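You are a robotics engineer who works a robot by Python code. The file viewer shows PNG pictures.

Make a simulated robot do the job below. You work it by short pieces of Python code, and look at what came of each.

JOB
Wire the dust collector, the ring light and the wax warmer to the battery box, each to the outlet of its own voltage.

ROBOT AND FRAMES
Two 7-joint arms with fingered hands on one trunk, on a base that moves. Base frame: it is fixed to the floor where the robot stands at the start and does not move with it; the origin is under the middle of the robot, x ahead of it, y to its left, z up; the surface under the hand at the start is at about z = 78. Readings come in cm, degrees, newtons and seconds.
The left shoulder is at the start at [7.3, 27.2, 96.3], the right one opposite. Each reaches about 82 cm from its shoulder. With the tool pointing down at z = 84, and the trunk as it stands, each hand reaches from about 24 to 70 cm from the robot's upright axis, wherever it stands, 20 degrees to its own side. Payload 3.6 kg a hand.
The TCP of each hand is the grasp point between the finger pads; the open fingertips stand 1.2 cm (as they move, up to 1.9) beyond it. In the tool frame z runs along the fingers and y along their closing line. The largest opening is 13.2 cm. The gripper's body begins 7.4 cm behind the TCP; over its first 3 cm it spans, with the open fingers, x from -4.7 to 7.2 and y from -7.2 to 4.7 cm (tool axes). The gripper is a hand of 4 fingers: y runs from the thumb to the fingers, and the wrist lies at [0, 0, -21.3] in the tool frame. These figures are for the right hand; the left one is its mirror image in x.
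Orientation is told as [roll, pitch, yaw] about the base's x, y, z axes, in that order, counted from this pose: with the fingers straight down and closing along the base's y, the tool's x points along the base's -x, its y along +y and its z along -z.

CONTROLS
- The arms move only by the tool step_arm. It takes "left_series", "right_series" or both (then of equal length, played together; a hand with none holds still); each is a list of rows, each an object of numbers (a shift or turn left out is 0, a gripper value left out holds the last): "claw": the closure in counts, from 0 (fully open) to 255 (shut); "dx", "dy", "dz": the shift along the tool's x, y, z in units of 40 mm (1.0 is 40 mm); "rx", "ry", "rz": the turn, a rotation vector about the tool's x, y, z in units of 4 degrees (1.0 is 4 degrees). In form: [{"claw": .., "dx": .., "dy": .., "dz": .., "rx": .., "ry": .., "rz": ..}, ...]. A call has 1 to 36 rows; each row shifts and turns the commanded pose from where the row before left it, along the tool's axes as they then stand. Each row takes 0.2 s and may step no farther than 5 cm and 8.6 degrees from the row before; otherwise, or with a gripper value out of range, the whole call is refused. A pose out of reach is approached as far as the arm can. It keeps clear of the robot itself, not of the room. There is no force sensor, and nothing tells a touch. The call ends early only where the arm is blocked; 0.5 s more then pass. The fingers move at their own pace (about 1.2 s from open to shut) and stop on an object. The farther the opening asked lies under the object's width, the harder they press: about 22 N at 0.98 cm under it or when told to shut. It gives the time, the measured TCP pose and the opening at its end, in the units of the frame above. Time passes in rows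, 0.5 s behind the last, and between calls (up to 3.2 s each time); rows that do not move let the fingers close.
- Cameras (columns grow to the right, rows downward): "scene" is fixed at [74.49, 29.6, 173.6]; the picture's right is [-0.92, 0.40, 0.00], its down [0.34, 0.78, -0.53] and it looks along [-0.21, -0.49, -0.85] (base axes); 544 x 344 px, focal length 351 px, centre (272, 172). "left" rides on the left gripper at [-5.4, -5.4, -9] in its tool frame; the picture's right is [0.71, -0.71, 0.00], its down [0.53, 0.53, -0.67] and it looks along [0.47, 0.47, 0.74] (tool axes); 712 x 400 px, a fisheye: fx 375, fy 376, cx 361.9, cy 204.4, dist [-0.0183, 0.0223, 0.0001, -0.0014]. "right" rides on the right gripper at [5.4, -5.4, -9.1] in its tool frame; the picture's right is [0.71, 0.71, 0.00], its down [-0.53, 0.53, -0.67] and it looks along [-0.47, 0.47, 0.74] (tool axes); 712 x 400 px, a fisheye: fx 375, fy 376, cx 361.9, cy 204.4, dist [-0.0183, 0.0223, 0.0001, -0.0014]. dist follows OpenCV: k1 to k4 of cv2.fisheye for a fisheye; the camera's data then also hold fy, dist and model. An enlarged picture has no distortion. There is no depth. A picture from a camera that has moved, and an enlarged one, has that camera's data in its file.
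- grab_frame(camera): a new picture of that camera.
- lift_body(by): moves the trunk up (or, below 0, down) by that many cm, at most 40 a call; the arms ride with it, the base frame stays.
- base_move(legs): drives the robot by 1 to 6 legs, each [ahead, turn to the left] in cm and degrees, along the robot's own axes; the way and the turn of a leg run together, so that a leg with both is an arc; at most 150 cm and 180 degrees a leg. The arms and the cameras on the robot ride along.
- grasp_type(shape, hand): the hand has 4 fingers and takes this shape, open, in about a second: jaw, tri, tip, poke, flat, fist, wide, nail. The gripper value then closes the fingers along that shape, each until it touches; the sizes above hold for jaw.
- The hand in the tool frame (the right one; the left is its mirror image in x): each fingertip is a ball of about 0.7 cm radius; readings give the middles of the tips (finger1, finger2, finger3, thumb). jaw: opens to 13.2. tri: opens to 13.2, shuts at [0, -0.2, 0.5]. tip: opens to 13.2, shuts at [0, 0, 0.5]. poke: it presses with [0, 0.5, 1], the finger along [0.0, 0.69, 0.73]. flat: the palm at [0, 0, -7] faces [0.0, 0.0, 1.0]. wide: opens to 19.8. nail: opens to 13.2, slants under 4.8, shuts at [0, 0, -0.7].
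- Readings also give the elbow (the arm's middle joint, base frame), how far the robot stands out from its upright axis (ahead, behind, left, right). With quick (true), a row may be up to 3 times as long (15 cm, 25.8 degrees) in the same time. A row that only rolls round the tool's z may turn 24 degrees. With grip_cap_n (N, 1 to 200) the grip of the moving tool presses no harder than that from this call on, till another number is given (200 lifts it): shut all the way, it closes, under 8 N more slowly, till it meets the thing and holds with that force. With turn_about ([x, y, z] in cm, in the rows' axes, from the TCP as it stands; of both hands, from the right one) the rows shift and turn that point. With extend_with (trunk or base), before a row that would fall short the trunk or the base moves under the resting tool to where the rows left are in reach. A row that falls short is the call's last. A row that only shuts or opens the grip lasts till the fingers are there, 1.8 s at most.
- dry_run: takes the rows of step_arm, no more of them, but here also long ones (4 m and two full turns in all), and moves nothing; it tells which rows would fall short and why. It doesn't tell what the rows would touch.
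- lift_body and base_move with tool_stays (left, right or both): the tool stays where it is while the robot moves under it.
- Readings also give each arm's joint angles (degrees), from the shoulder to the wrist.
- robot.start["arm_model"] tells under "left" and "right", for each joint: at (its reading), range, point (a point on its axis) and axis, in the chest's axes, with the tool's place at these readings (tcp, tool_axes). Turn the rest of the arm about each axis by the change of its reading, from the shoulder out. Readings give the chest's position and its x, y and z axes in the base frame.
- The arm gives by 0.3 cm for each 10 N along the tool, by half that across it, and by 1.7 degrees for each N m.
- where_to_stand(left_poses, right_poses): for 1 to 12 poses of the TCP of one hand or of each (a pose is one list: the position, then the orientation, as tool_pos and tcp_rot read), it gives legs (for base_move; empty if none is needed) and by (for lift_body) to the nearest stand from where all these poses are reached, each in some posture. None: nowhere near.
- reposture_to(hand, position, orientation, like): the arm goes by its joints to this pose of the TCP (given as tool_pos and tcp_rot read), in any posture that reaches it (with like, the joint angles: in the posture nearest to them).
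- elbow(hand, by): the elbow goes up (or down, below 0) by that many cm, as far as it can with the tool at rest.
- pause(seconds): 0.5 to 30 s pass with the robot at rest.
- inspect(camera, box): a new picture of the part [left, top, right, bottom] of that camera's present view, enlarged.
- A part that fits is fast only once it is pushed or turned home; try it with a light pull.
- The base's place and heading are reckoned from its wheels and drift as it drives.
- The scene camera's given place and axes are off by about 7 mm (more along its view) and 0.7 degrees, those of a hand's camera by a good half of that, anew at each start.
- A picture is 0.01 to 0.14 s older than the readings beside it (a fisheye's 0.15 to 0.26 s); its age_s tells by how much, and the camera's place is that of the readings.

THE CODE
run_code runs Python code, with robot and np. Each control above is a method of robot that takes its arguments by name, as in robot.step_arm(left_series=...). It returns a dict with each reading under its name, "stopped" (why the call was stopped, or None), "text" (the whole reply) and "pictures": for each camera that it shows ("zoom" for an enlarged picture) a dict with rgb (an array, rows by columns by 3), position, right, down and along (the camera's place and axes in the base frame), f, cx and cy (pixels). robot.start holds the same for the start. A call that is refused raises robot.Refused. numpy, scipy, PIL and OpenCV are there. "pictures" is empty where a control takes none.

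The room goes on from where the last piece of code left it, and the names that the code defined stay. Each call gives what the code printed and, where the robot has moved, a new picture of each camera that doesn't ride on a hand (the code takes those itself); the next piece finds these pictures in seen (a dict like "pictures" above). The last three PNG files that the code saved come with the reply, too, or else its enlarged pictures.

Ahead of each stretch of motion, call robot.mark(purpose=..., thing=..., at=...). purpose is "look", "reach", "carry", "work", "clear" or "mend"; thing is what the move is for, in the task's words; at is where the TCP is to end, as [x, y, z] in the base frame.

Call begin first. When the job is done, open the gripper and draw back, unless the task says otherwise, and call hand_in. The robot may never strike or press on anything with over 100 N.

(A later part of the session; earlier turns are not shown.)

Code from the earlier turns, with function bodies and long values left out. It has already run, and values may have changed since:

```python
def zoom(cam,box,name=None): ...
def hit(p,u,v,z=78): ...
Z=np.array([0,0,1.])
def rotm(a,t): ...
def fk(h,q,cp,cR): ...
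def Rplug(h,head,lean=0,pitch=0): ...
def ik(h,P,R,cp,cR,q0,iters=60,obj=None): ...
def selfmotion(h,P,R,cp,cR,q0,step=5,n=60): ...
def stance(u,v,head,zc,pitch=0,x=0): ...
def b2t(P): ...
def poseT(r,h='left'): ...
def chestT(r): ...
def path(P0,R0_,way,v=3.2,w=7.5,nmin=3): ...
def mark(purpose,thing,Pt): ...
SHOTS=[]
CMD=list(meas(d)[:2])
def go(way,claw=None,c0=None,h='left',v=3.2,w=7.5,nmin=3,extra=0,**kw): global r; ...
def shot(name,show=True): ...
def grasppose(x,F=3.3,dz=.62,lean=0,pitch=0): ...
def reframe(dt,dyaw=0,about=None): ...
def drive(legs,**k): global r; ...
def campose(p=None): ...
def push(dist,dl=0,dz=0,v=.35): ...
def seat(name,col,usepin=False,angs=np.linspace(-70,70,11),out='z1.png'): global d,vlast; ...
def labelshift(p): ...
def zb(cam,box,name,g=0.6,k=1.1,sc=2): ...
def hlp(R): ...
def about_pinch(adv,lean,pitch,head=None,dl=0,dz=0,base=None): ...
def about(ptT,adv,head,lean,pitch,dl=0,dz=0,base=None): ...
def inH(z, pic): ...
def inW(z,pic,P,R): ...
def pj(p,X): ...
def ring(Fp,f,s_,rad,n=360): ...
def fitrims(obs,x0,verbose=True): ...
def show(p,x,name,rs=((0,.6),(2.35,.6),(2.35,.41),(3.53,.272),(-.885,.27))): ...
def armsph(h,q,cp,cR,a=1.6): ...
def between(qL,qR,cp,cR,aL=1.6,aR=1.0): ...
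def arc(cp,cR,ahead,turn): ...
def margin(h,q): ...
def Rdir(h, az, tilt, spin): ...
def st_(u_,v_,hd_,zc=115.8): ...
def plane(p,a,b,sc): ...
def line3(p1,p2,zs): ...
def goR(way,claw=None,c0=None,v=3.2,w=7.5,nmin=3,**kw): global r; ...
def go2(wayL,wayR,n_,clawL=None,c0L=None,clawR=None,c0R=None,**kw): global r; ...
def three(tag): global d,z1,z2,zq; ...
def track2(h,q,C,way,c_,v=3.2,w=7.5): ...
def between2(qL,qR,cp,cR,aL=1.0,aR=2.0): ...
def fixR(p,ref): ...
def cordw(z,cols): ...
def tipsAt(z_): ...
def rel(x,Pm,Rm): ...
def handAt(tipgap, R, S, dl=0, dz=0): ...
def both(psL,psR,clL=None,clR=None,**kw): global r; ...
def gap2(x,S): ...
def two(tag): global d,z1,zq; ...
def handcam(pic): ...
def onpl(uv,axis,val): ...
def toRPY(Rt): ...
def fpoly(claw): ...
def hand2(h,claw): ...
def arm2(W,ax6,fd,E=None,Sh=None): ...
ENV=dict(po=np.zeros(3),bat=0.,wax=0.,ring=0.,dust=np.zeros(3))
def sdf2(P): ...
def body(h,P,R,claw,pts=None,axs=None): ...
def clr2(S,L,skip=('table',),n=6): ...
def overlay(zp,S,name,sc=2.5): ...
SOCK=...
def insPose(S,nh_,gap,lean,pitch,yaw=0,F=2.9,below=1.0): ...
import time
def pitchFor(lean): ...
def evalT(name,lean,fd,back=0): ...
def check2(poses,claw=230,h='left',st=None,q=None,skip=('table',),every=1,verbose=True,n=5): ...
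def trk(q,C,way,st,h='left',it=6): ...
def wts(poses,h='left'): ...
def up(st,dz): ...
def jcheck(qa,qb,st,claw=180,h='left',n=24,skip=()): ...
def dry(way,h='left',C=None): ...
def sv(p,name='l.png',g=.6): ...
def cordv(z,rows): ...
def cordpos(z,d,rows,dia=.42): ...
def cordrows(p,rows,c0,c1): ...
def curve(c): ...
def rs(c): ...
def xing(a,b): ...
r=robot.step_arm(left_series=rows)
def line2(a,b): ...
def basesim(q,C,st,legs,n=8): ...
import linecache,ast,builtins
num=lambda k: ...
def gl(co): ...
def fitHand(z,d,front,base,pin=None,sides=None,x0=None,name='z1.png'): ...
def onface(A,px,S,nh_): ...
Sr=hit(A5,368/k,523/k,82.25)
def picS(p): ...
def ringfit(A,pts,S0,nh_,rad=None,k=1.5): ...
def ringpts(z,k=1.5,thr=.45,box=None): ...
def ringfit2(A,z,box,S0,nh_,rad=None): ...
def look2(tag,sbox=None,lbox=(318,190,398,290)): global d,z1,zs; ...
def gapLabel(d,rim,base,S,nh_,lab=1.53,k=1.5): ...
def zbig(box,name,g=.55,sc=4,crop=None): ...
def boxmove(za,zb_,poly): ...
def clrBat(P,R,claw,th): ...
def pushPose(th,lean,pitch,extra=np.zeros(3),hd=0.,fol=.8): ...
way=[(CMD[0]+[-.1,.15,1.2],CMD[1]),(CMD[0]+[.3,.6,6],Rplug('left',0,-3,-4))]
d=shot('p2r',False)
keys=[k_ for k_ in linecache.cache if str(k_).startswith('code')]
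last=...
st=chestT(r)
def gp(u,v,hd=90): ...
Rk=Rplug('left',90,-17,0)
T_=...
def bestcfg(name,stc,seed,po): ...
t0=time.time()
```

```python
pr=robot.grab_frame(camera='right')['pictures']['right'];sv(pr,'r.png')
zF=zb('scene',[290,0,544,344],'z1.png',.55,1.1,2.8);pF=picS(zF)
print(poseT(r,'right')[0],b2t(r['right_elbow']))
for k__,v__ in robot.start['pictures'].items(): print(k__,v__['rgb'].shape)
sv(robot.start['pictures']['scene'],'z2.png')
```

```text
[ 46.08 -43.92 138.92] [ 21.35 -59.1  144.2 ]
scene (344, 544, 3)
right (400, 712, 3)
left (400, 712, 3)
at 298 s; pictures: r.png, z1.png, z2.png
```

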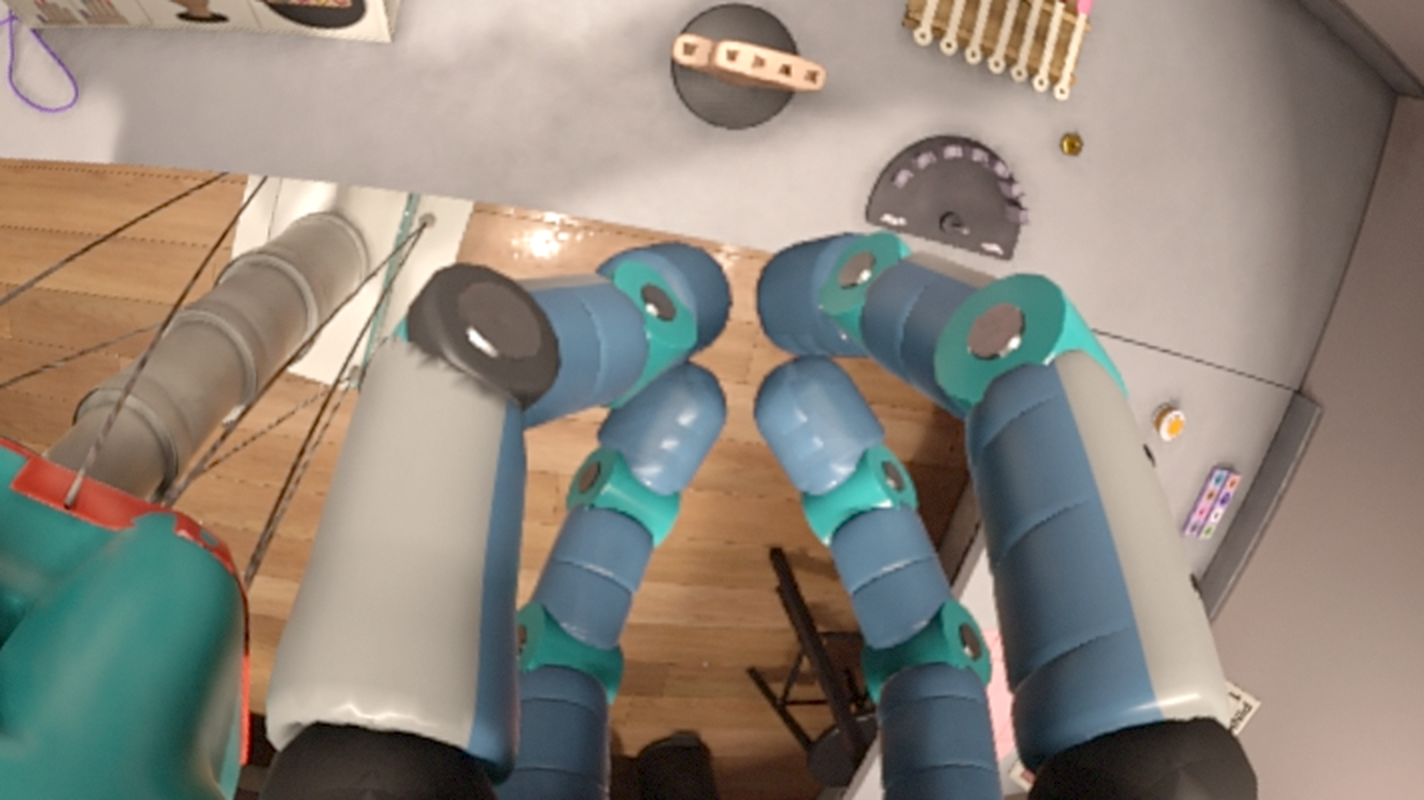

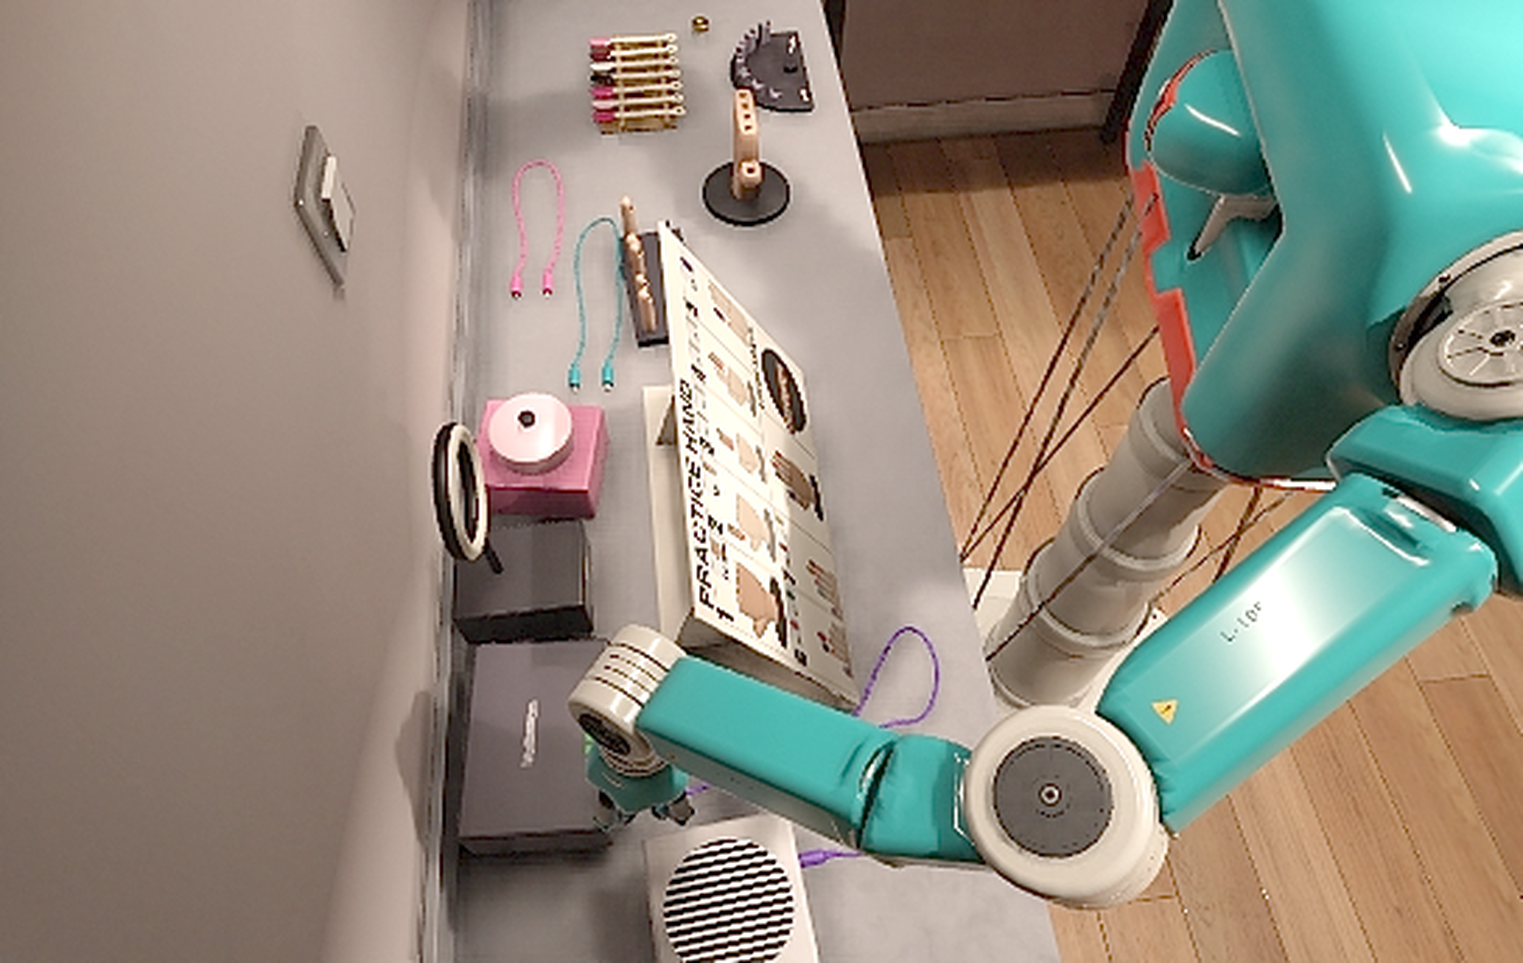

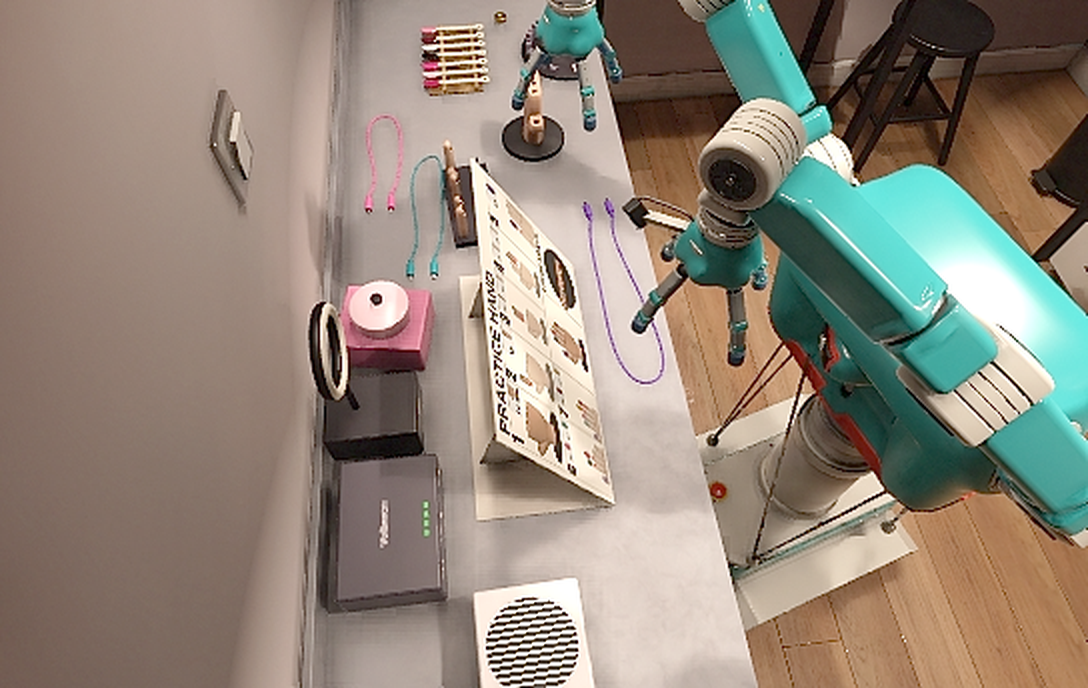

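```python
p0=robot.start['pictures']['scene']
for zz_ in(5,15,22):
    print(zz_,[hit(p0,a/2,b/2,zz_).round(0).tolist() for a,b in((917,548),(752,626),(700,435),(890,527),(753,560),(712,440))])
pS0=picS(p0)
print('leg',hit(pS0,1040/2,258/2,.8).round(0),'bin',hit(pS0,1040/2,180/2,.8).round(0),'stool',hit(pS0,855/2,168/2,.8).round(0),'edge',[hit(pS0,544,y_,.8).round(0).tolist() for y_ in(130,220,344)])
for k__ in('left','right'): sv(robot.start['pictures'][k__],k__[0]+'.png')
```

```text
5 [[-26.0, 21.0, 5.0], [19.0, 21.0, 5.0], [6.0, -25.0, 5.0], [-24.0, 15.0, 5.0], [11.0, 8.0, 5.0], [4.0, -23.0, 5.0]]
15 [[-20.0, 22.0, 15.0], [23.0, 21.0, 15.0], [10.0, -22.0, 15.0], [-18.0, 15.0, 15.0], [15.0, 9.0, 15.0], [8.0, -19.0, 15.0]]
22 [[-16.0, 22.0, 22.0], [25.0, 22.0, 22.0], [13.0, -20.0, 22.0], [-14.0, 16.0, 22.0], [18.0, 10.0, 22.0], [11.0, -17.0, 22.0]]
leg [-108.  -72.    1.] bin [-124. -104.    1.] stool [ -64. -117.    1.] edge [[-123.0, -70.0, 1.0], [-91.0, -11.0, 1.0], [-60.0, 46.0, 1.0]]
at 298 s; pictures: l.png, r.png
```

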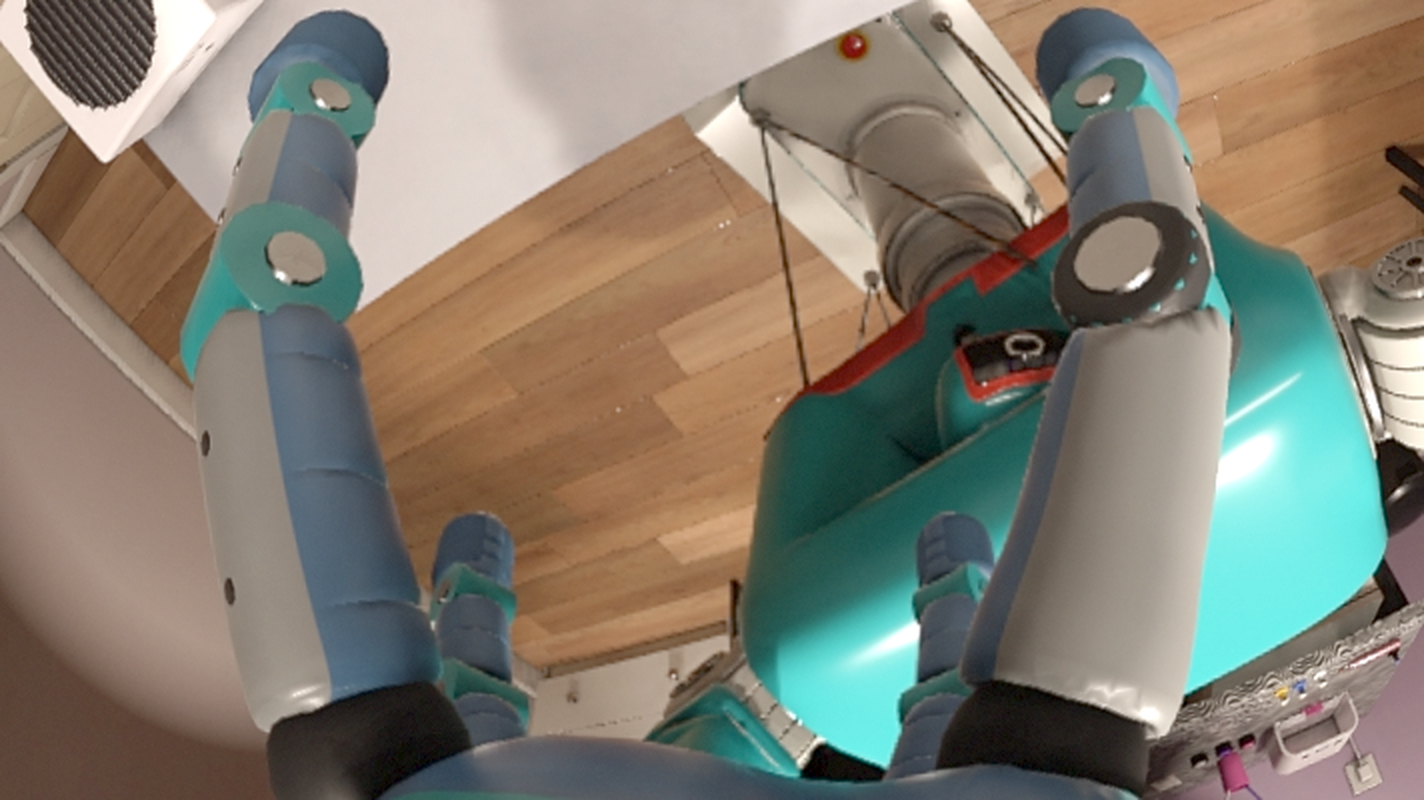

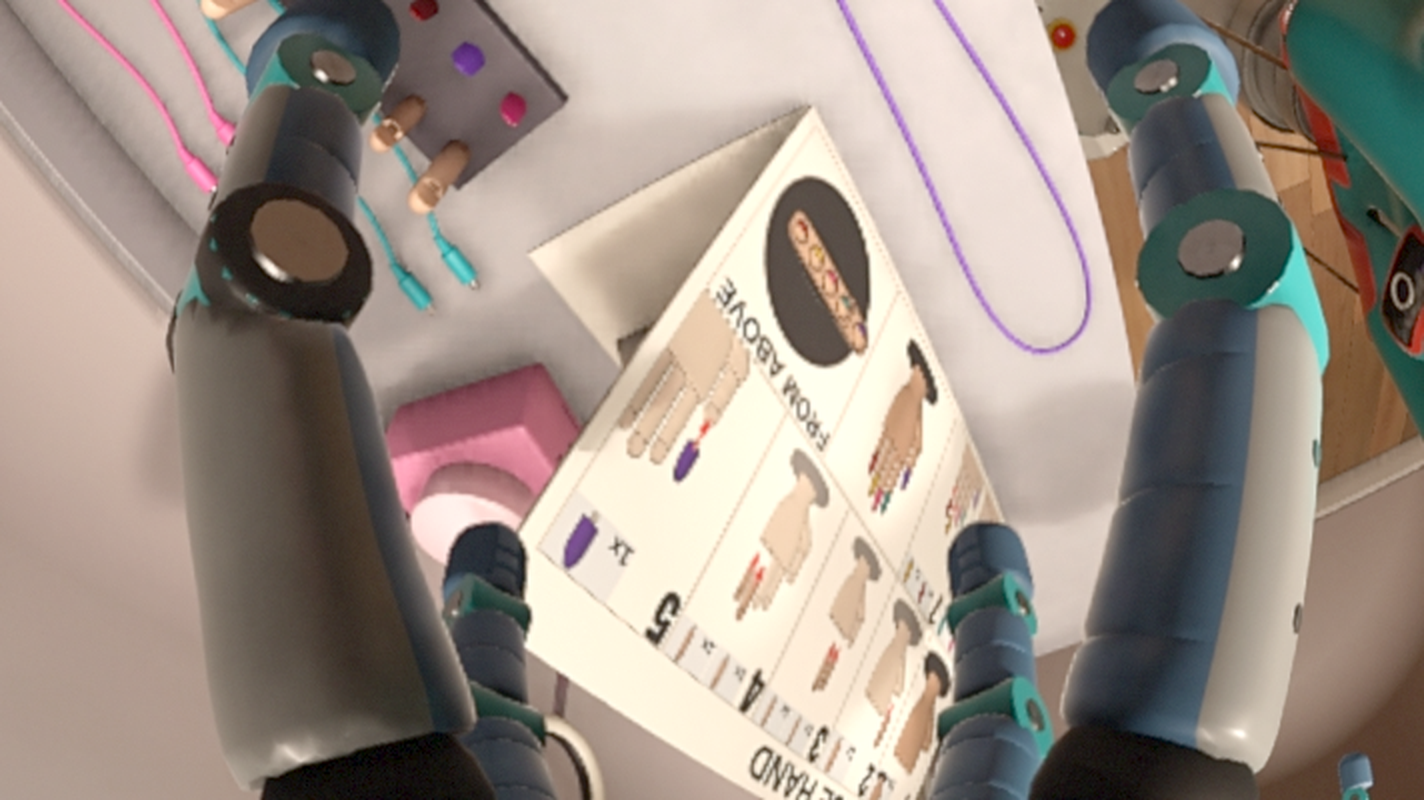

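```python
def basepath(bu,bv,hd,legs,n=10):
    p=np.array([bu,bv],float);out=[]
    for ah,tn in legs:
        for i in range(n):
            h0=np.radians(hd);h1=np.radians(hd+tn/n);e0=np.array([np.cos(h0),np.sin(h0)]);e1=np.array([np.cos(h1),np.sin(h1)]);em_=(e0+e1)/2
            p=p+5.5*(e0-e1)+em_*(ah/n+.025*abs(tn)/n);hd+=tn/n;out.append((p[0],p[1],hd))
    return out
def simseq(q,C,stc,seq,show=True):
    C=list(C)
    for name,way,claw,po in seq:
        ENV['po']=np.array(po);ps=path(C[0],C[1],way);qs,w,em,mg=check2(ps,claw,st=stc,q=q,every=2,verbose=False,n=3);q=qs[-1];C=list(ps[-1])
        if show: print('  ',name,'err',round(em,1),'mg',round(mg),'j6max',qs[:,5].max().round(),q.round().astype(int).tolist(),'E',fk('left',q,*stc)[2][3].round().astype(int).tolist(),[(a,b[0][:6],b[1]) for a,b,c in w])
    ENV['po']=np.array([0,.35,0]);return q,C
PO0=[0,.35,0];PO1=[-4.2,.35,0];ENV['bat']=.3
wayA=[((72.5,26,90),Rplug('left',35,0,0)),((73,19,91),Rplug('left',85,0,0))]
q1,C1=simseq(np.array(r['left_joint angles']),CMD,chestT(r),[('A',wayA,205,PO0)])
def hov(pose_,dz): return (pose_[0]+[0,0,dz],pose_[1])
def preIns(S,nh_): return insPose(S,nh_,1.8,0,-3,F=3.05)
seq=[('rake',[((71,4,90),Rplug('left',90,-10,0)),((69.6,-1.9,84),Rk),((69.3,-1.9,80.2),Rk)],205,PO0),('pull',[((64.6,-1.9,80.2),Rk)],205,PO1),
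 ('tealA',[((68,-6,87),Rplug('left',90,-5,0)),((70.5,-18,89),Rplug('left',90,0,0)),hov(T_['tealA'],6),T_['tealA']],192,PO1),
 ('ring',[hov(T_['tealA'],6),((70,-14,88),Rplug('left',55,0,0)),((69.5,0,87),Rplug('left',10,0,-2)),preIns(Sr,0),T_['ring']],230,PO1),
 ('tealB',[hov(T_['ring'],5),((70,-12,89),Rplug('left',50,0,0)),hov(T_['tealB'],8),T_['tealB']],200,PO1),
 ('b1',[hov(T_['tealB'],8),((70.5,-12,89),Rplug('left',60,0,0)),((70,4,88),Rplug('left',35,0,-2)),((69,14.5,87),Rplug('left',0,0,-2)),preIns(np.array([73.3,14.5,82.25]),-2),T_['b1']],230,PO1)]
for back,zc in((-5,132.5),(-10,132.5),(-10,125)):
    q=q1.copy();mg=999;bp=basepath(12.0,-2.4,-9.8,[(-6,-80),(back,0)])
    for b_ in bp: q,e=ik('left',*C1,*stance(*b_,132.5),q,10);mg=min(mg,margin('left',q))
    for zz_ in np.linspace(132.5,zc,4): q,e=ik('left',*C1,*stance(*bp[-1],zz_),q,10)
    print('base',np.round(bp[-1],1),zc,'mg',round(mg),q.round(),round(e,2));simseq(q,C1,stance(*bp[-1],zc),seq)
```

```text
A err 0.0 mg 40 j6max -67.0 [56, 35, -59, 50, 70, -75, 72] E [48, 31, 121] [(2.15, 'poster', 'cam'), (2.4, 'bat', 'fing'), (2.55, 'dust', 'fing')]
base [ 15.   10.  -89.8] 132.5 mg 20 [-42. 108. -67. 114. 107.  18. 107.] 0.01
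   rake err 0.2 mg 0 j6max 16.0 [10, 87, -85, 90, 138, -20, 92] E [74, 5, 129] [(0.25, 'plate', 'fing'), (0.85, 'wax', 'knuck'), (0.94, 'wax', 'fing')]
   pull err 0.0 mg 28 j6max -10.0 [21, 87, -99, 99, 126, -10, 108] E [74, 3, 129] [(0.25, 'plate', 'fing'), (1.65, 'wax', 'fing'), (1.77, 'ringb', 'fing')]
   tealA err 81.7 mg 0 j6max 4.0 [54, 63, -119, 58, 130, -31, 121] E [67, -12, 125] [(0.62, 'pfing', 'fing'), (0.62, 'tray', 'fing'), (0.69, 'tray', 'knuck')]
   ring err 0.0 mg 1 j6max -15.0 [37, 92, -126, 111, 0, -23, 144] E [74, 2, 133] [(0.7, 'ringb', 'knuck'), (0.85, 'ringb', 'fing'), (1.24, 'pfing', 'fing')]
   tealB err 0.0 mg 10 j6max -20.0 [49, 61, -114, 46, 137, -37, 109] E [67, -11, 123] [(0.71, 'ringb', 'knuck'), (0.86, 'ringb', 'fing'), (2.04, 'pot', 'fing')]
   b1 err 0.3 mg 0 j6max -16.0 [14, 92, -120, 114, -31, -33, 165] E [75, 7, 131] [(0.67, 'bat', 'knuck'), (0.81, 'bat', 'fing'), (1.32, 'strutL', 'cam')]
base [ 15.   15.  -89.8] 132.5 mg 20 [-37. 110. -63. 116. 122.  12.  95.] 0.01
   rake err 0.1 mg 9 j6max 10.0 [-17, 73, -31, 85, 97, -45, 117] E [73, 17, 122] [(0.25, 'plate', 'fing'), (0.85, 'wax', 'knuck'), (0.94, 'wax', 'fing')]
   pull err 0.0 mg 42 j6max -42.0 [-17, 74, -34, 94, 88, -42, 130] E [73, 17, 122] [(0.25, 'plate', 'fing'), (1.65, 'wax', 'fing'), (1.77, 'ringb', 'fing')]
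   tealA err 0.0 mg 22 j6max -42.0 [30, 50, -41, 40, 72, -62, 121] E [64, -3, 116] [(0.62, 'pfing', 'fing'), (0.62, 'tray', 'fing'), (0.69, 'tray', 'knuck')]
   ring err 0.0 mg 31 j6max -33.0 [-20, 88, -46, 108, 45, -35, 86] E [74, 16, 130] [(0.7, 'ringb', 'knuck'), (0.85, 'ringb', 'fing'), (1.24, 'pfing', 'fing')]
   tealB err 0.2 mg 12 j6max -32.0 [38, 44, -40, 14, 76, -60, 102] E [61, -8, 116] [(0.71, 'ringb', 'knuck'), (0.86, 'ringb', 'fing'), (2.04, 'pot', 'fing')]
   b1 err 0.0 mg 19 j6max -21.0 [-40, 89, -43, 114, 15, -29, 107] E [74, 21, 132] [(0.67, 'bat', 'knuck'), (0.81, 'bat', 'fing'), (1.32, 'strutL', 'cam')]
base [ 15.   15.  -89.8] 125 mg 20 [-38. 126. -70. 125.  94.  20. 126.] 0.0
   rake err 23.8 mg 0 j6max 34.0 [-66, 147, -10, 105, 73, 32, 172] E [65, -4, 139] [(0.25, 'plate', 'fing'), (0.85, 'wax', 'knuck'), (0.94, 'wax', 'fing')]
   pull err 23.4 mg 0 j6max 31.0 [-66, 147, -4, 112, 79, 25, 172] E [64, -4, 139] [(0.25, 'plate', 'fing'), (1.65, 'wax', 'fing'), (1.77, 'ringb', 'fing')]
   tealA err 29.0 mg 0 j6max 25.0 [-66, 147, -10, 79, 75, 21, 172] E [65, -4, 139] [(0.62, 'pfing', 'fing'), (0.62, 'tray', 'fing'), (0.69, 'tray', 'knuck')]
   ring err 27.5 mg 0 j6max 26.0 [-47, 98, -16, 119, 54, -36, 82] E [74, 17, 129] [(0.7, 'ringb', 'knuck'), (0.85, 'ringb', 'fing'), (1.24, 'pfing', 'fing')]
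   tealB err 32.4 mg 0 j6max -9.0 [-66, 147, 22, 67, 164, -31, 99] E [63, -5, 139] [(0.71, 'ringb', 'knuck'), (0.86, 'ringb', 'fing'), (2.04, 'pot', 'fing')]
   b1 err 30.6 mg 0 j6max 26.0 [-35, 108, -56, 128, 164, 26, -44] E [74, 14, 132] [(0.67, 'bat', 'knuck'), (0.81, 'bat', 'fing'), (1.32, 'strutL', 'cam')]
at 298 s; pictures: none, as the robot has not moved
```

```python
t0=time.time()
wayA=[((72.5,26,90),Rplug('left',35,0,0)),((73,19,91),Rplug('left',85,0,0))]
for legs,zc in(([(-2,0),(0,-50)],124),([(-1,-60)],124),([(-3,-60)],126),([(-3,-70)],128),([(-3,-70)],122)):
    q=q1.copy();mg=999;bp=basepath(12.0,-2.4,-9.8,legs)
    for b_ in bp: q,e=ik('left',*C1,*stance(*b_,132.5),q,10);mg=min(mg,margin('left',q))
    for zz_ in np.linspace(132.5,zc,4): q,e=ik('left',*C1,*stance(*bp[-1],zz_),q,10)
    stc=stance(*bp[-1],zc);stay=max(b_[0]+(rotm(Z,np.radians(b_[2]))@[x_,y_,0])[0] for b_ in bp for x_,y_ in((12.3,15.3),(0,15)))
    print('base',legs,np.round(bp[-1],1),zc,'stay u',round(stay,1),'mg',round(mg),q.round(),round(e,2),'E',fk('left',q,*stc)[2][3].round())
    sm=selfmotion('left',*C1,*stc,q,10,14);Es=[fk('left',s_,*stc)[2][3] for s_ in sm]
    c_=[(abs(E_[2]-120),i) for i,(s_,E_) in enumerate(zip(sm,Es)) if s_[5]<-20 and E_[1]>25];q=sm[min(c_)[1]];print('   elbow down',q.round(),Es[min(c_)[1]].round())
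    simseq(q,C1,stc,seq)
print(time.time()-t0)
```

```text
base [(-2, 0), (0, -50)] [ 13.7   1.1 -59.8] 124 stay u 33.1 mg 34 [-13. 124. -55. 117. 116. -19.  88.] 0.01 E [ 64.  25. 139.]
   elbow down [  89.  129. -139.  116.   87.  -45.   98.] [ 60.  35. 133.]
   rake err 0.0 mg 6 j6max -33.0 [72, 76, -130, 92, 131, -33, 100] E [71, 11, 126] [(0.25, 'plate', 'fing'), (0.85, 'wax', 'knuck'), (0.94, 'wax', 'fing')]
   pull err 0.0 mg 10 j6max -25.0 [77, 74, -137, 102, 124, -25, 111] E [71, 9, 127] [(0.25, 'plate', 'fing'), (1.65, 'wax', 'fing'), (1.77, 'ringb', 'fing')]
   tealA err 0.0 mg 0 j6max -24.0 [76, 40, -124, 52, 127, -46, 118] E [64, -7, 120] [(0.62, 'pfing', 'fing'), (0.62, 'tray', 'fing'), (0.69, 'tray', 'knuck')]
   ring err 0.0 mg 0 j6max -26.0 [85, 86, -145, 114, 56, -28, 77] E [70, 15, 131] [(0.7, 'ringb', 'knuck'), (0.85, 'ringb', 'fing'), (1.24, 'pfing', 'fing')]
   tealB err 0.0 mg 0 j6max -29.0 [70, 38, -117, 35, 128, -54, 107] E [64, -7, 117] [(0.71, 'ringb', 'knuck'), (0.86, 'ringb', 'fing'), (2.04, 'pot', 'fing')]
   b1 err 0.0 mg 0 j6max -24.0 [75, 103, -145, 121, 38, -25, 75] E [68, 24, 132] [(0.67, 'bat', 'knuck'), (0.81, 'bat', 'fing'), (1.32, 'strutL', 'cam')]
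base [(-1, -60)] [ 15.9   1.5 -69.8] 124 stay u 34.5 mg 6 [-14. 128. -76. 123.  32.   5. 172.] 0.01 E [ 69.  17. 141.]
Traceback (most recent call last):
  File "code214", line 10, in <module>
    c_=[(abs(E_[2]-120),i) for i,(s_,E_) in enumerate(zip(sm,Es)) if s_[5]<-20 and E_[1]>25];q=sm[min(c_)[1]];print('   elbow down',q.round(),Es[min(c_)[1]].round())
                                                                                                  ~~~^^^^
ValueError: min() iterable argument is empty
at 298 s; pictures: none, as the robot has not moved
```

```python
def basestay(q,C,b0,legs,z0,z1=None):
    bp=basepath(*b0,legs);mg=999;j6=-99
    for b_ in bp: q,e=ik('left',*C,*stance(*b_,z0),q,10);mg=min(mg,margin('left',q));j6=max(j6,q[5])
    z1=z1 or z0
    for zz_ in np.linspace(z0,z1,4): q,e=ik('left',*C,*stance(*bp[-1],zz_),q,10)
    stc=stance(*bp[-1],z1);stay=max(b_[0]+(rotm(Z,np.radians(b_[2]))@[x_,y_,0])[0] for b_ in bp for x_,y_ in((12.3,15.3),(0,15)))
    print('base',legs,np.round(bp[-1],1),z1,'stay u',round(stay,1),'mg',round(mg),'j6',round(j6),q.round(),round(e,2),'E',fk('left',q,*stc)[2][3].round());return q,bp[-1],stc
for t1 in(-30,-38):
    q,b1_,stc=basestay(q1,C1,(12,-2.4,-9.8),[(-2,t1)],132.5)
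    s2=[seq[0],seq[1],('up',[((68,-6,87),Rplug('left',90,-5,0)),((70.5,-14,89),Rplug('left',90,0,0))],192,PO1)]
    q,C2=simseq(q,C1,stc,s2)
    for back,zc in((-9,128),(-6,130)):
        q2,b2_,stc2=basestay(q,C2,b1_,[(-3,-80-t1),(back,0)],132.5,zc)
        simseq(q2,C2,stc2,[('tealA',[hov(T_['tealA'],6),T_['tealA']],192,PO1)]+seq[3:])
```

```text
base [(-2, -30)] [ 12.1   0.7 -39.8] 132.5 stay u 31.3 mg 39 j6 -62 [ 20.  79. -48.  92.  78. -62.  97.] 0.0 E [ 57.  39. 126.]
   rake err 0.0 mg 36 j6max -64.0 [43, 34, -56, 41, 80, -74, 91] E [58, 16, 115] [(0.05, 'poster', 'fore'), (0.25, 'plate', 'fing'), (0.85, 'wax', 'knuck')]
   pull err 0.0 mg 41 j6max -73.0 [37, 39, -57, 60, 77, -73, 103] E [57, 20, 114] [(0.25, 'plate', 'fing'), (0.63, 'poster', 'elbow'), (0.94, 'poster', 'fore')]
   up err 0.0 mg 39 j6max -73.0 [54, 31, -60, 55, 65, -75, 116] E [59, 11, 119] [(1.3, 'plate', 'fing'), (1.36, 'poster', 'elbow'), (1.62, 'poster', 'fore')]
base [(-3, -50), (-9, 0)] [ 15.5  13.2 -89.8] 128 stay u 32.5 mg 12 j6 -37 [  4.  93. -42. 106.  81. -53. 154.] 0.0 E [ 75.   9. 128.]
   tealA err 0.0 mg 20 j6max -56.0 [26, 62, -47, 61, 77, -64, 133] E [69, -1, 115] [(0.62, 'pfing', 'fing'), (0.62, 'tray', 'fing'), (0.69, 'tray', 'knuck')]
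   ring err 0.0 mg 22 j6max -27.0 [-19, 100, -53, 118, 39, -30, 98] E [75, 13, 131] [(0.7, 'ringb', 'knuck'), (0.85, 'ringb', 'fing'), (1.24, 'pfing', 'fing')]
   tealB err 0.0 mg 19 j6max -25.0 [27, 60, -43, 50, 78, -65, 122] E [69, -2, 115] [(0.71, 'ringb', 'knuck'), (0.86, 'ringb', 'fing'), (2.04, 'pot', 'fing')]
   b1 err 0.0 mg 16 j6max -17.0 [-31, 101, -61, 123, -5, -28, 134] E [75, 14, 132] [(0.67, 'bat', 'knuck'), (0.81, 'bat', 'fing'), (1.32, 'strutL', 'cam')]
base [(-3, -50), (-6, 0)] [ 15.5  10.2 -89.8] 130 stay u 32.5 mg 12 j6 -37 [ -1.  94. -43. 108.  78. -48. 155.] 0.0 E [ 75.   7. 130.]
   tealA err 0.0 mg 19 j6max -50.0 [21, 64, -47, 65, 77, -60, 134] E [70, -2, 117] [(0.62, 'pfing', 'fing'), (0.62, 'tray', 'fing'), (0.69, 'tray', 'knuck')]
   ring err 0.0 mg 23 j6max -25.0 [-23, 97, -54, 116, 30, -28, 104] E [75, 11, 132] [(0.7, 'ringb', 'knuck'), (0.85, 'ringb', 'fing'), (1.24, 'pfing', 'fing')]
   tealB err 0.0 mg 21 j6max -24.0 [22, 62, -43, 54, 79, -61, 124] E [70, -3, 116] [(0.71, 'ringb', 'knuck'), (0.86, 'ringb', 'fing'), (2.04, 'pot', 'fing')]
   b1 err 0.0 mg 15 j6max -18.0 [-41, 96, -55, 119, -10, -28, 134] E [75, 14, 132] [(0.67, 'bat', 'knuck'), (0.81, 'bat', 'fing'), (1.32, 'strutL', 'cam')]
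base [(-2, -38)] [ 12.8   1.2 -47.8] 132.5 stay u 32.4 mg 39 j6 -50 [  6.  90. -47. 100.  82. -50. 103.] 0.0 E [ 60.  37. 131.]
   rake err 0.0 mg 41 j6max -53.0 [33, 47, -53, 59, 82, -71, 101] E [61, 19, 115] [(0.25, 'plate', 'fing'), (0.85, 'wax', 'knuck'), (0.94, 'wax', 'fing')]
   pull err 0.0 mg 44 j6max -69.0 [29, 50, -55, 73, 78, -69, 111] E [61, 21, 115] [(0.25, 'plate', 'fing'), (1.65, 'wax', 'fing'), (1.77, 'ringb', 'fing')]
   up err 0.0 mg 39 j6max -69.0 [46, 44, -57, 71, 65, -76, 125] E [63, 13, 118] [(1.3, 'plate', 'fing'), (2.53, 'pot', 'fing'), (2.53, 'pot', 'knuck')]
base [(-3, -42), (-9, 0)] [ 15.8  13.4 -89.8] 128 stay u 32.8 mg 11 j6 -38 [  4.  92. -41. 106.  81. -54. 154.] 0.0 E [ 75.   9. 128.]
   tealA err 0.0 mg 20 j6max -57.0 [26, 62, -47, 61, 77, -64, 133] E [70, -1, 115] [(0.62, 'pfing', 'fing'), (0.62, 'tray', 'fing'), (0.69, 'tray', 'knuck')]
   ring err 0.0 mg 21 j6max -28.0 [-18, 100, -53, 118, 39, -31, 98] E [75, 13, 131] [(0.7, 'ringb', 'knuck'), (0.85, 'ringb', 'fing'), (1.24, 'pfing', 'fing')]
   tealB err 0.0 mg 19 j6max -26.0 [28, 60, -43, 50, 78, -65, 123] E [69, -2, 114] [(0.71, 'ringb', 'knuck'), (0.86, 'ringb', 'fing'), (2.04, 'pot', 'fing')]
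   b1 err 0.0 mg 16 j6max -18.0 [-32, 101, -60, 124, -4, -29, 133] E [75, 15, 132] [(0.67, 'bat', 'knuck'), (0.81, 'bat', 'fing'), (1.32, 'strutL', 'cam')]
base [(-3, -42), (-6, 0)] [ 15.8  10.4 -89.8] 130 stay u 32.8 mg 11 j6 -38 [ -0.  93. -43. 108.  78. -48. 156.] 0.0 E [ 75.   7. 130.]
   tealA err 0.0 mg 18 j6max -51.0 [21, 64, -47, 65, 76, -60, 135] E [70, -2, 117] [(0.62, 'pfing', 'fing'), (0.62, 'tray', 'fing'), (0.69, 'tray', 'knuck')]
   ring err 0.0 mg 22 j6max -26.0 [-22, 97, -54, 116, 30, -29, 104] E [75, 11, 132] [(0.7, 'ringb', 'knuck'), (0.85, 'ringb', 'fing'), (1.24, 'pfing', 'fing')]
   tealB err 0.0 mg 20 j6max -25.0 [22, 61, -44, 54, 79, -61, 124] E [70, -3, 116] [(0.71, 'ringb', 'knuck'), (0.86, 'ringb', 'fing'), (2.04, 'pot', 'fing')]
   b1 err 0.0 mg 16 j6max -19.0 [-40, 95, -54, 119, -9, -28, 133] E [75, 14, 132] [(0.67, 'bat', 'knuck'), (0.81, 'bat', 'fing'), (1.32, 'strutL', 'cam')]
at 298 s; pictures: none, as the robot has not moved
```

```python
Pk=np.array([68.7,-1.9,80.45])
mark('reach','poster (in the way of the sockets)',Pk)
ENV['bat']=.6
qs,w,em,mg=check2(path(*CMD,wayA),205)
go(wayA,claw=205,c0=212)
d=shot('k0',False);dK0=d;sv(d['pic'],'r.png')
C0=[CMD[0].copy(),CMD[1].copy()]
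drive([[-2,-42]],tool_stays='left')
robot.pause(seconds=.5) if False else None
CMD[:]=campose();CMDR=list(poseT(r,'right'));print(CMD[0]-C0[0],hlp(CMD[1]))
d=shot('k1',False);dK1=d;sv(d['pic'])
za=zbig([208,277,238,296],'z2.png',crop=(160,90,440,260),sc=4)
```

```text
rows 14 ikerr 0.01 margin 40 q [ 56.  35. -59.  50.  70. -75.  72.] j4 min/max 50.0 64.0 elbow [ 48.  31. 121.] [(1.97, ('poster', 'cam'), 5), (2.51, ('bat', 'fing'), 1), (2.55, ('dust', 'fing'), 0), (3.74, ('dust', 'knuck'), 0), (3.78, ('bat', 'knuck'), 0)]
t 301.6 stopped None P [73.08 19.2  90.79] head 85.2 nose-up 0.1 up [ 0. -0.  1.] w 2.38 q [55.5, 35.5, -58.7, 50.5, 69.5, -75.5, 72.3] elbow [ 48.2  31.6 120.9]
  cmd [73. 19. 91.] read-cmd [[0.08, 0.2, -0.21], [-0.07, 0.06, 0.09]] rot [0.01 0.13 0.19]
  cam-cmd [-0.03  0.05 -0.15]
t 308.4 stopped None P [72.95 19.57 90.8 ] head 85.6 nose-up -0.1 up [-0.  0.  1.] w 2.39 q [0.1, 98.0, -50.6, 104.2, 84.9, -39.0, 104.9] elbow [ 62.3  34.2 134.8]
  base [ 13.25  -3.98 -67.6 ] [ 13.5   0.3 132.4] read-cmd [[-0.05, 0.57, -0.2], [-0.18, 0.59, -0.1]] [-0.06 -0.22  0.61]
[-0.2   0.52 -0.19] [85.55  0.22 -0.12]
  cam-cmd [0. 0. 0.]
at 308 s; pictures: scene, r.png, l.png, z2.png
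```

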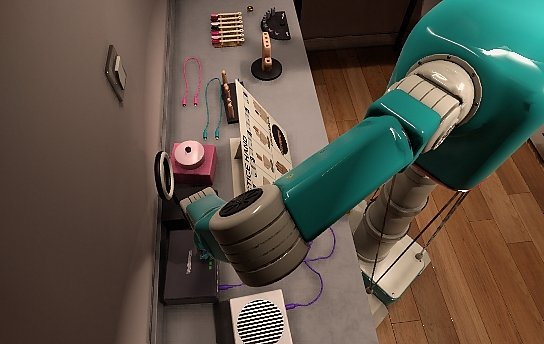

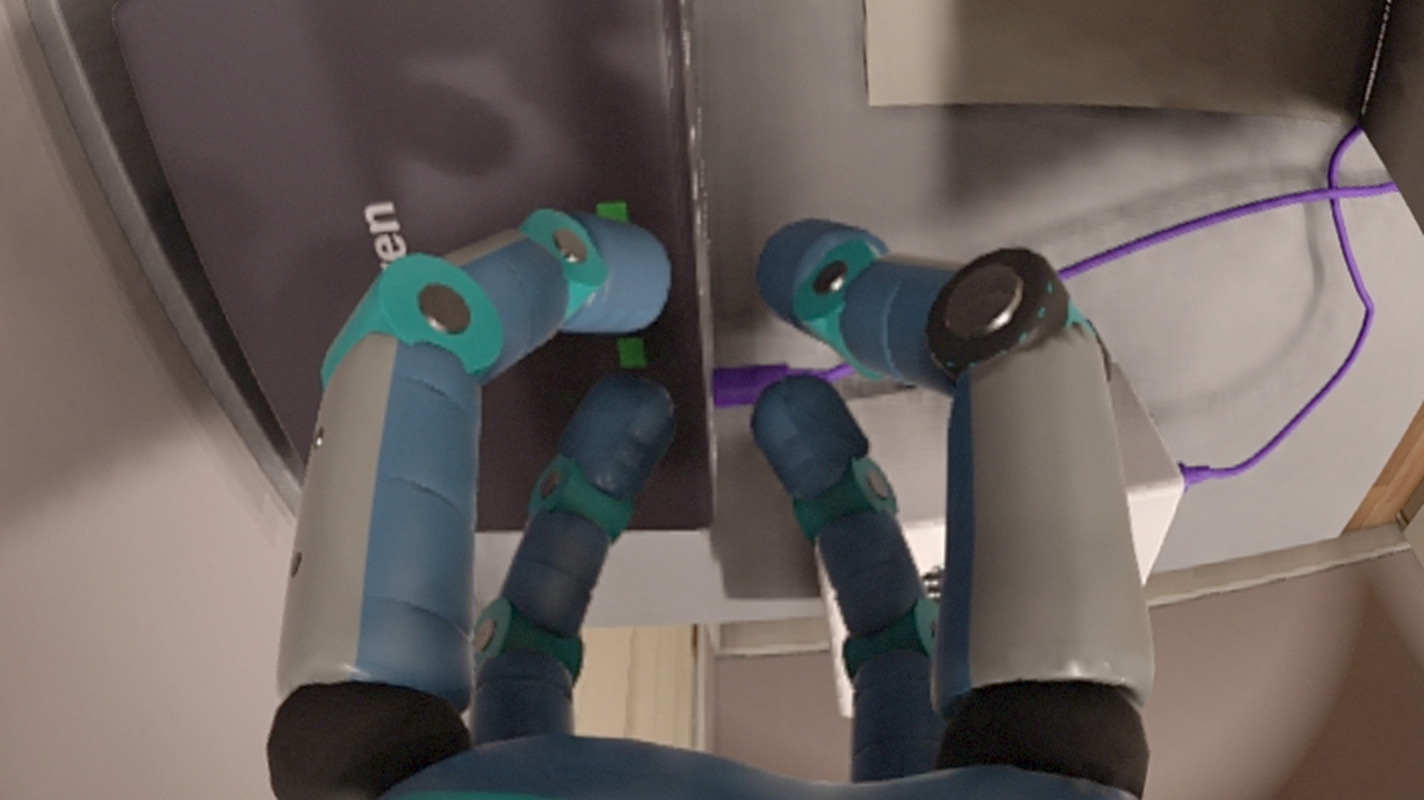

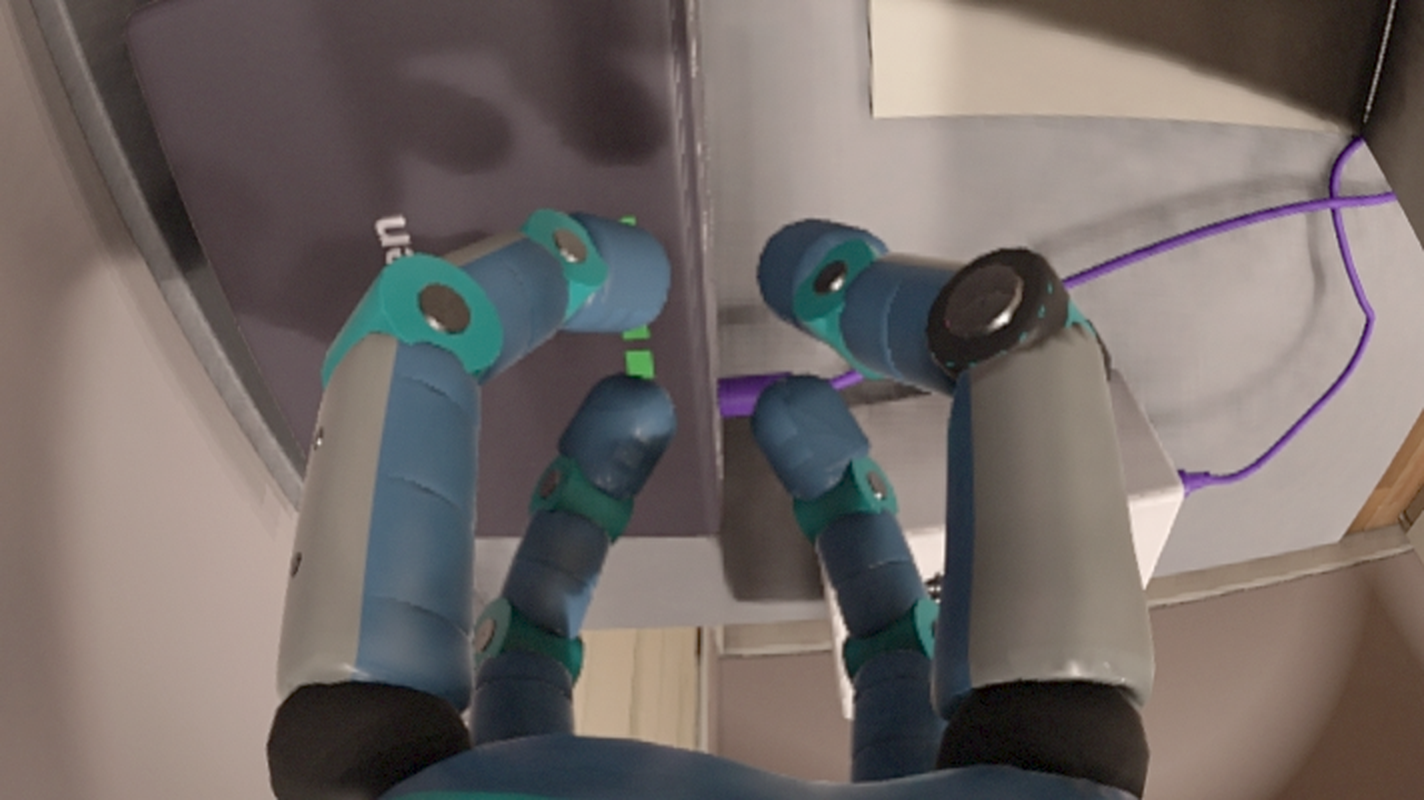

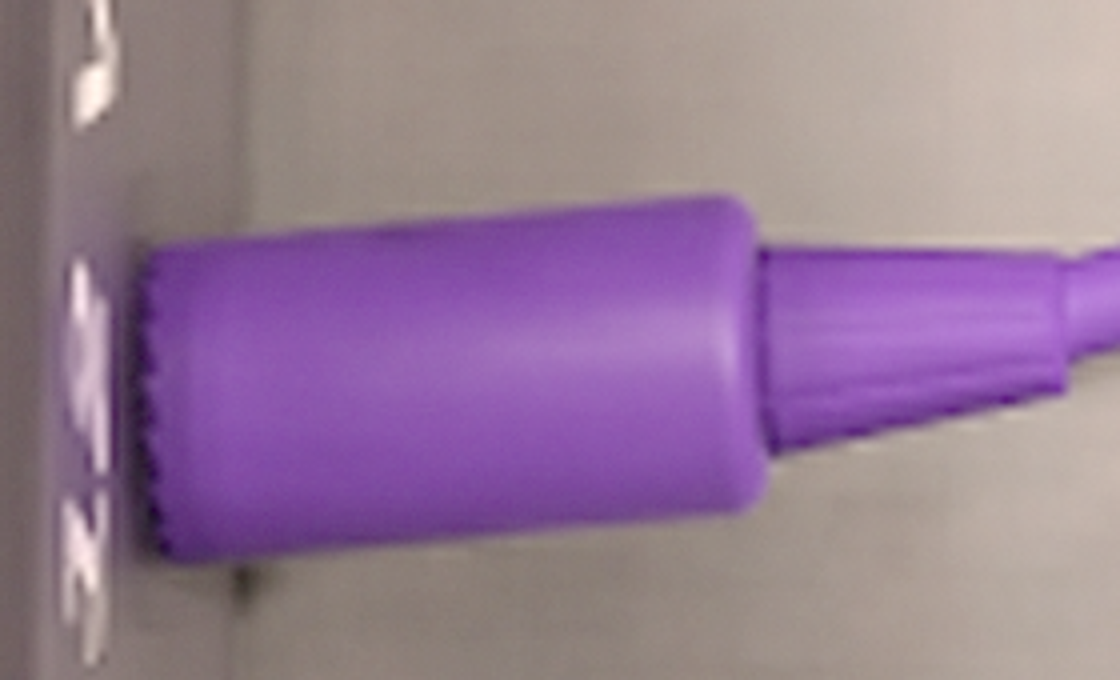

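```python
z1=zb('left',[340,170,400,225],'z1.png',g=0.5,k=1.2,sc=1.5)
for dd in(dK0,dK1):
    v=dd['v'];pp=((870,105),(1355,123),(865,5)) if dd is dK0 else ((874,117),(1358,135),(869,5))
    print([hit(v,a/2,b/2,79.1).round(2) for a,b in pp])
```

```text
[array([68.47, 19.06, 79.1 ]), array([49.7 , 18.73, 79.1 ]), array([68.58, 16.02, 79.1 ])]
[array([68.23, 19.86, 79.1 ]), array([49.51, 19.4 , 79.1 ]), array([68.38, 16.48, 79.1 ])]
at 308 s; pictures: z1.png
```

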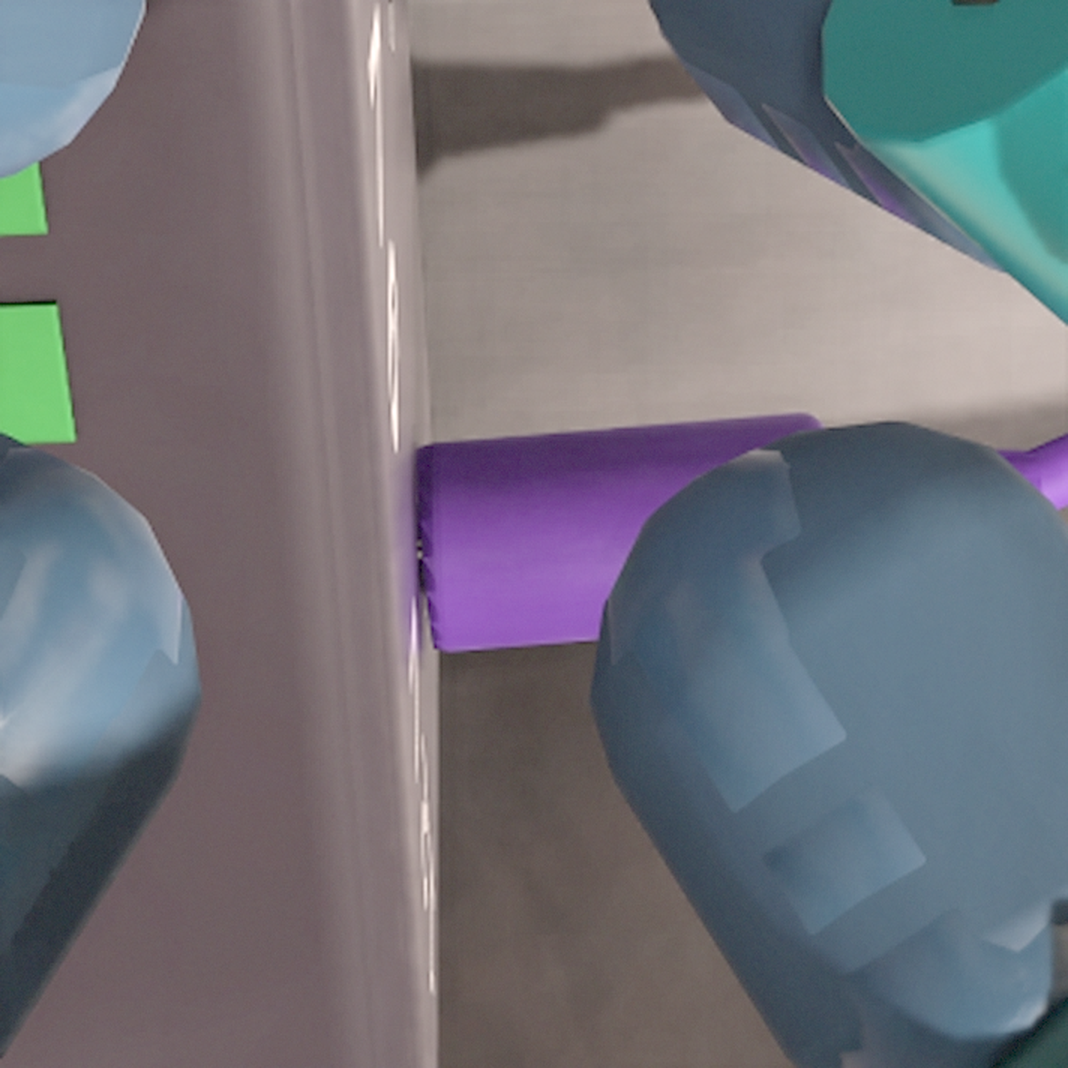

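```python
reframe(np.array([.22,-.75,0]),-.45,[68.3,19.9,79]);CMD[:]=campose();CMDR=list(poseT(r,'right'))
zP0=zoom('scene',[200,60,330,270])
way=[((71,5,90),Rplug('left',90,-10,0)),((68.9,-1.9,83.5),Rk)]
qs,w,em,mg=check2(path(*CMD,way),205)
qs2,w2,_,_=check2(path(*way[-1],[(Pk,Rk)]),205,q=qs[-1])
if w[0][0]>1.2 and em<.1:
    go(way);print('reach' in r['text'])
    d=shot('k2',False);sv(d['pic'])
```

```text
rows 10 ikerr 0.0 margin 40 q [ 26.  60. -53.  77.  85. -68. 109.] j4 min/max 77.0 104.0 elbow [ 65.  21. 118.] [(1.46, ('wax', 'knuck'), 9), (1.65, ('ringb', 'knuck'), 8), (1.69, ('wax', 'fing'), 9), (1.92, ('ringb', 'fing'), 8), (2.86, ('ring', 'wrist'), 9)]
rows 3 ikerr 0.01 margin 47 q [ 26.  56. -54.  71.  84. -66. 106.] j4 min/max 71.0 76.0 elbow [ 64.  20. 117.] [(0.5, ('plate', 'fing'), 2), (1.5, ('wax', 'knuck'), 0), (1.52, ('wax', 'fing'), 2), (1.68, ('ringb', 'fing'), 2), (1.72, ('ringb', 'knuck'), 0)]
t 310.8 stopped None P [69.02 -1.81 83.3 ] head 89.9 nose-up -0.2 up [0.29 0.   0.96] w 2.39 q [26.0, 60.1, -52.6, 77.4, 85.1, -68.6, 108.9] elbow [ 64.6  21.2 118.2]
  cmd [68.9 -1.9 83.5] read-cmd [[0.12, 0.09, -0.2], [0.07, 0.1, -0.02]] rot [-0.13  0.06 -0.09]
False
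  cam-cmd [ 0.13 -0.08  0.05]
at 311 s; pictures: scene, l.png
```

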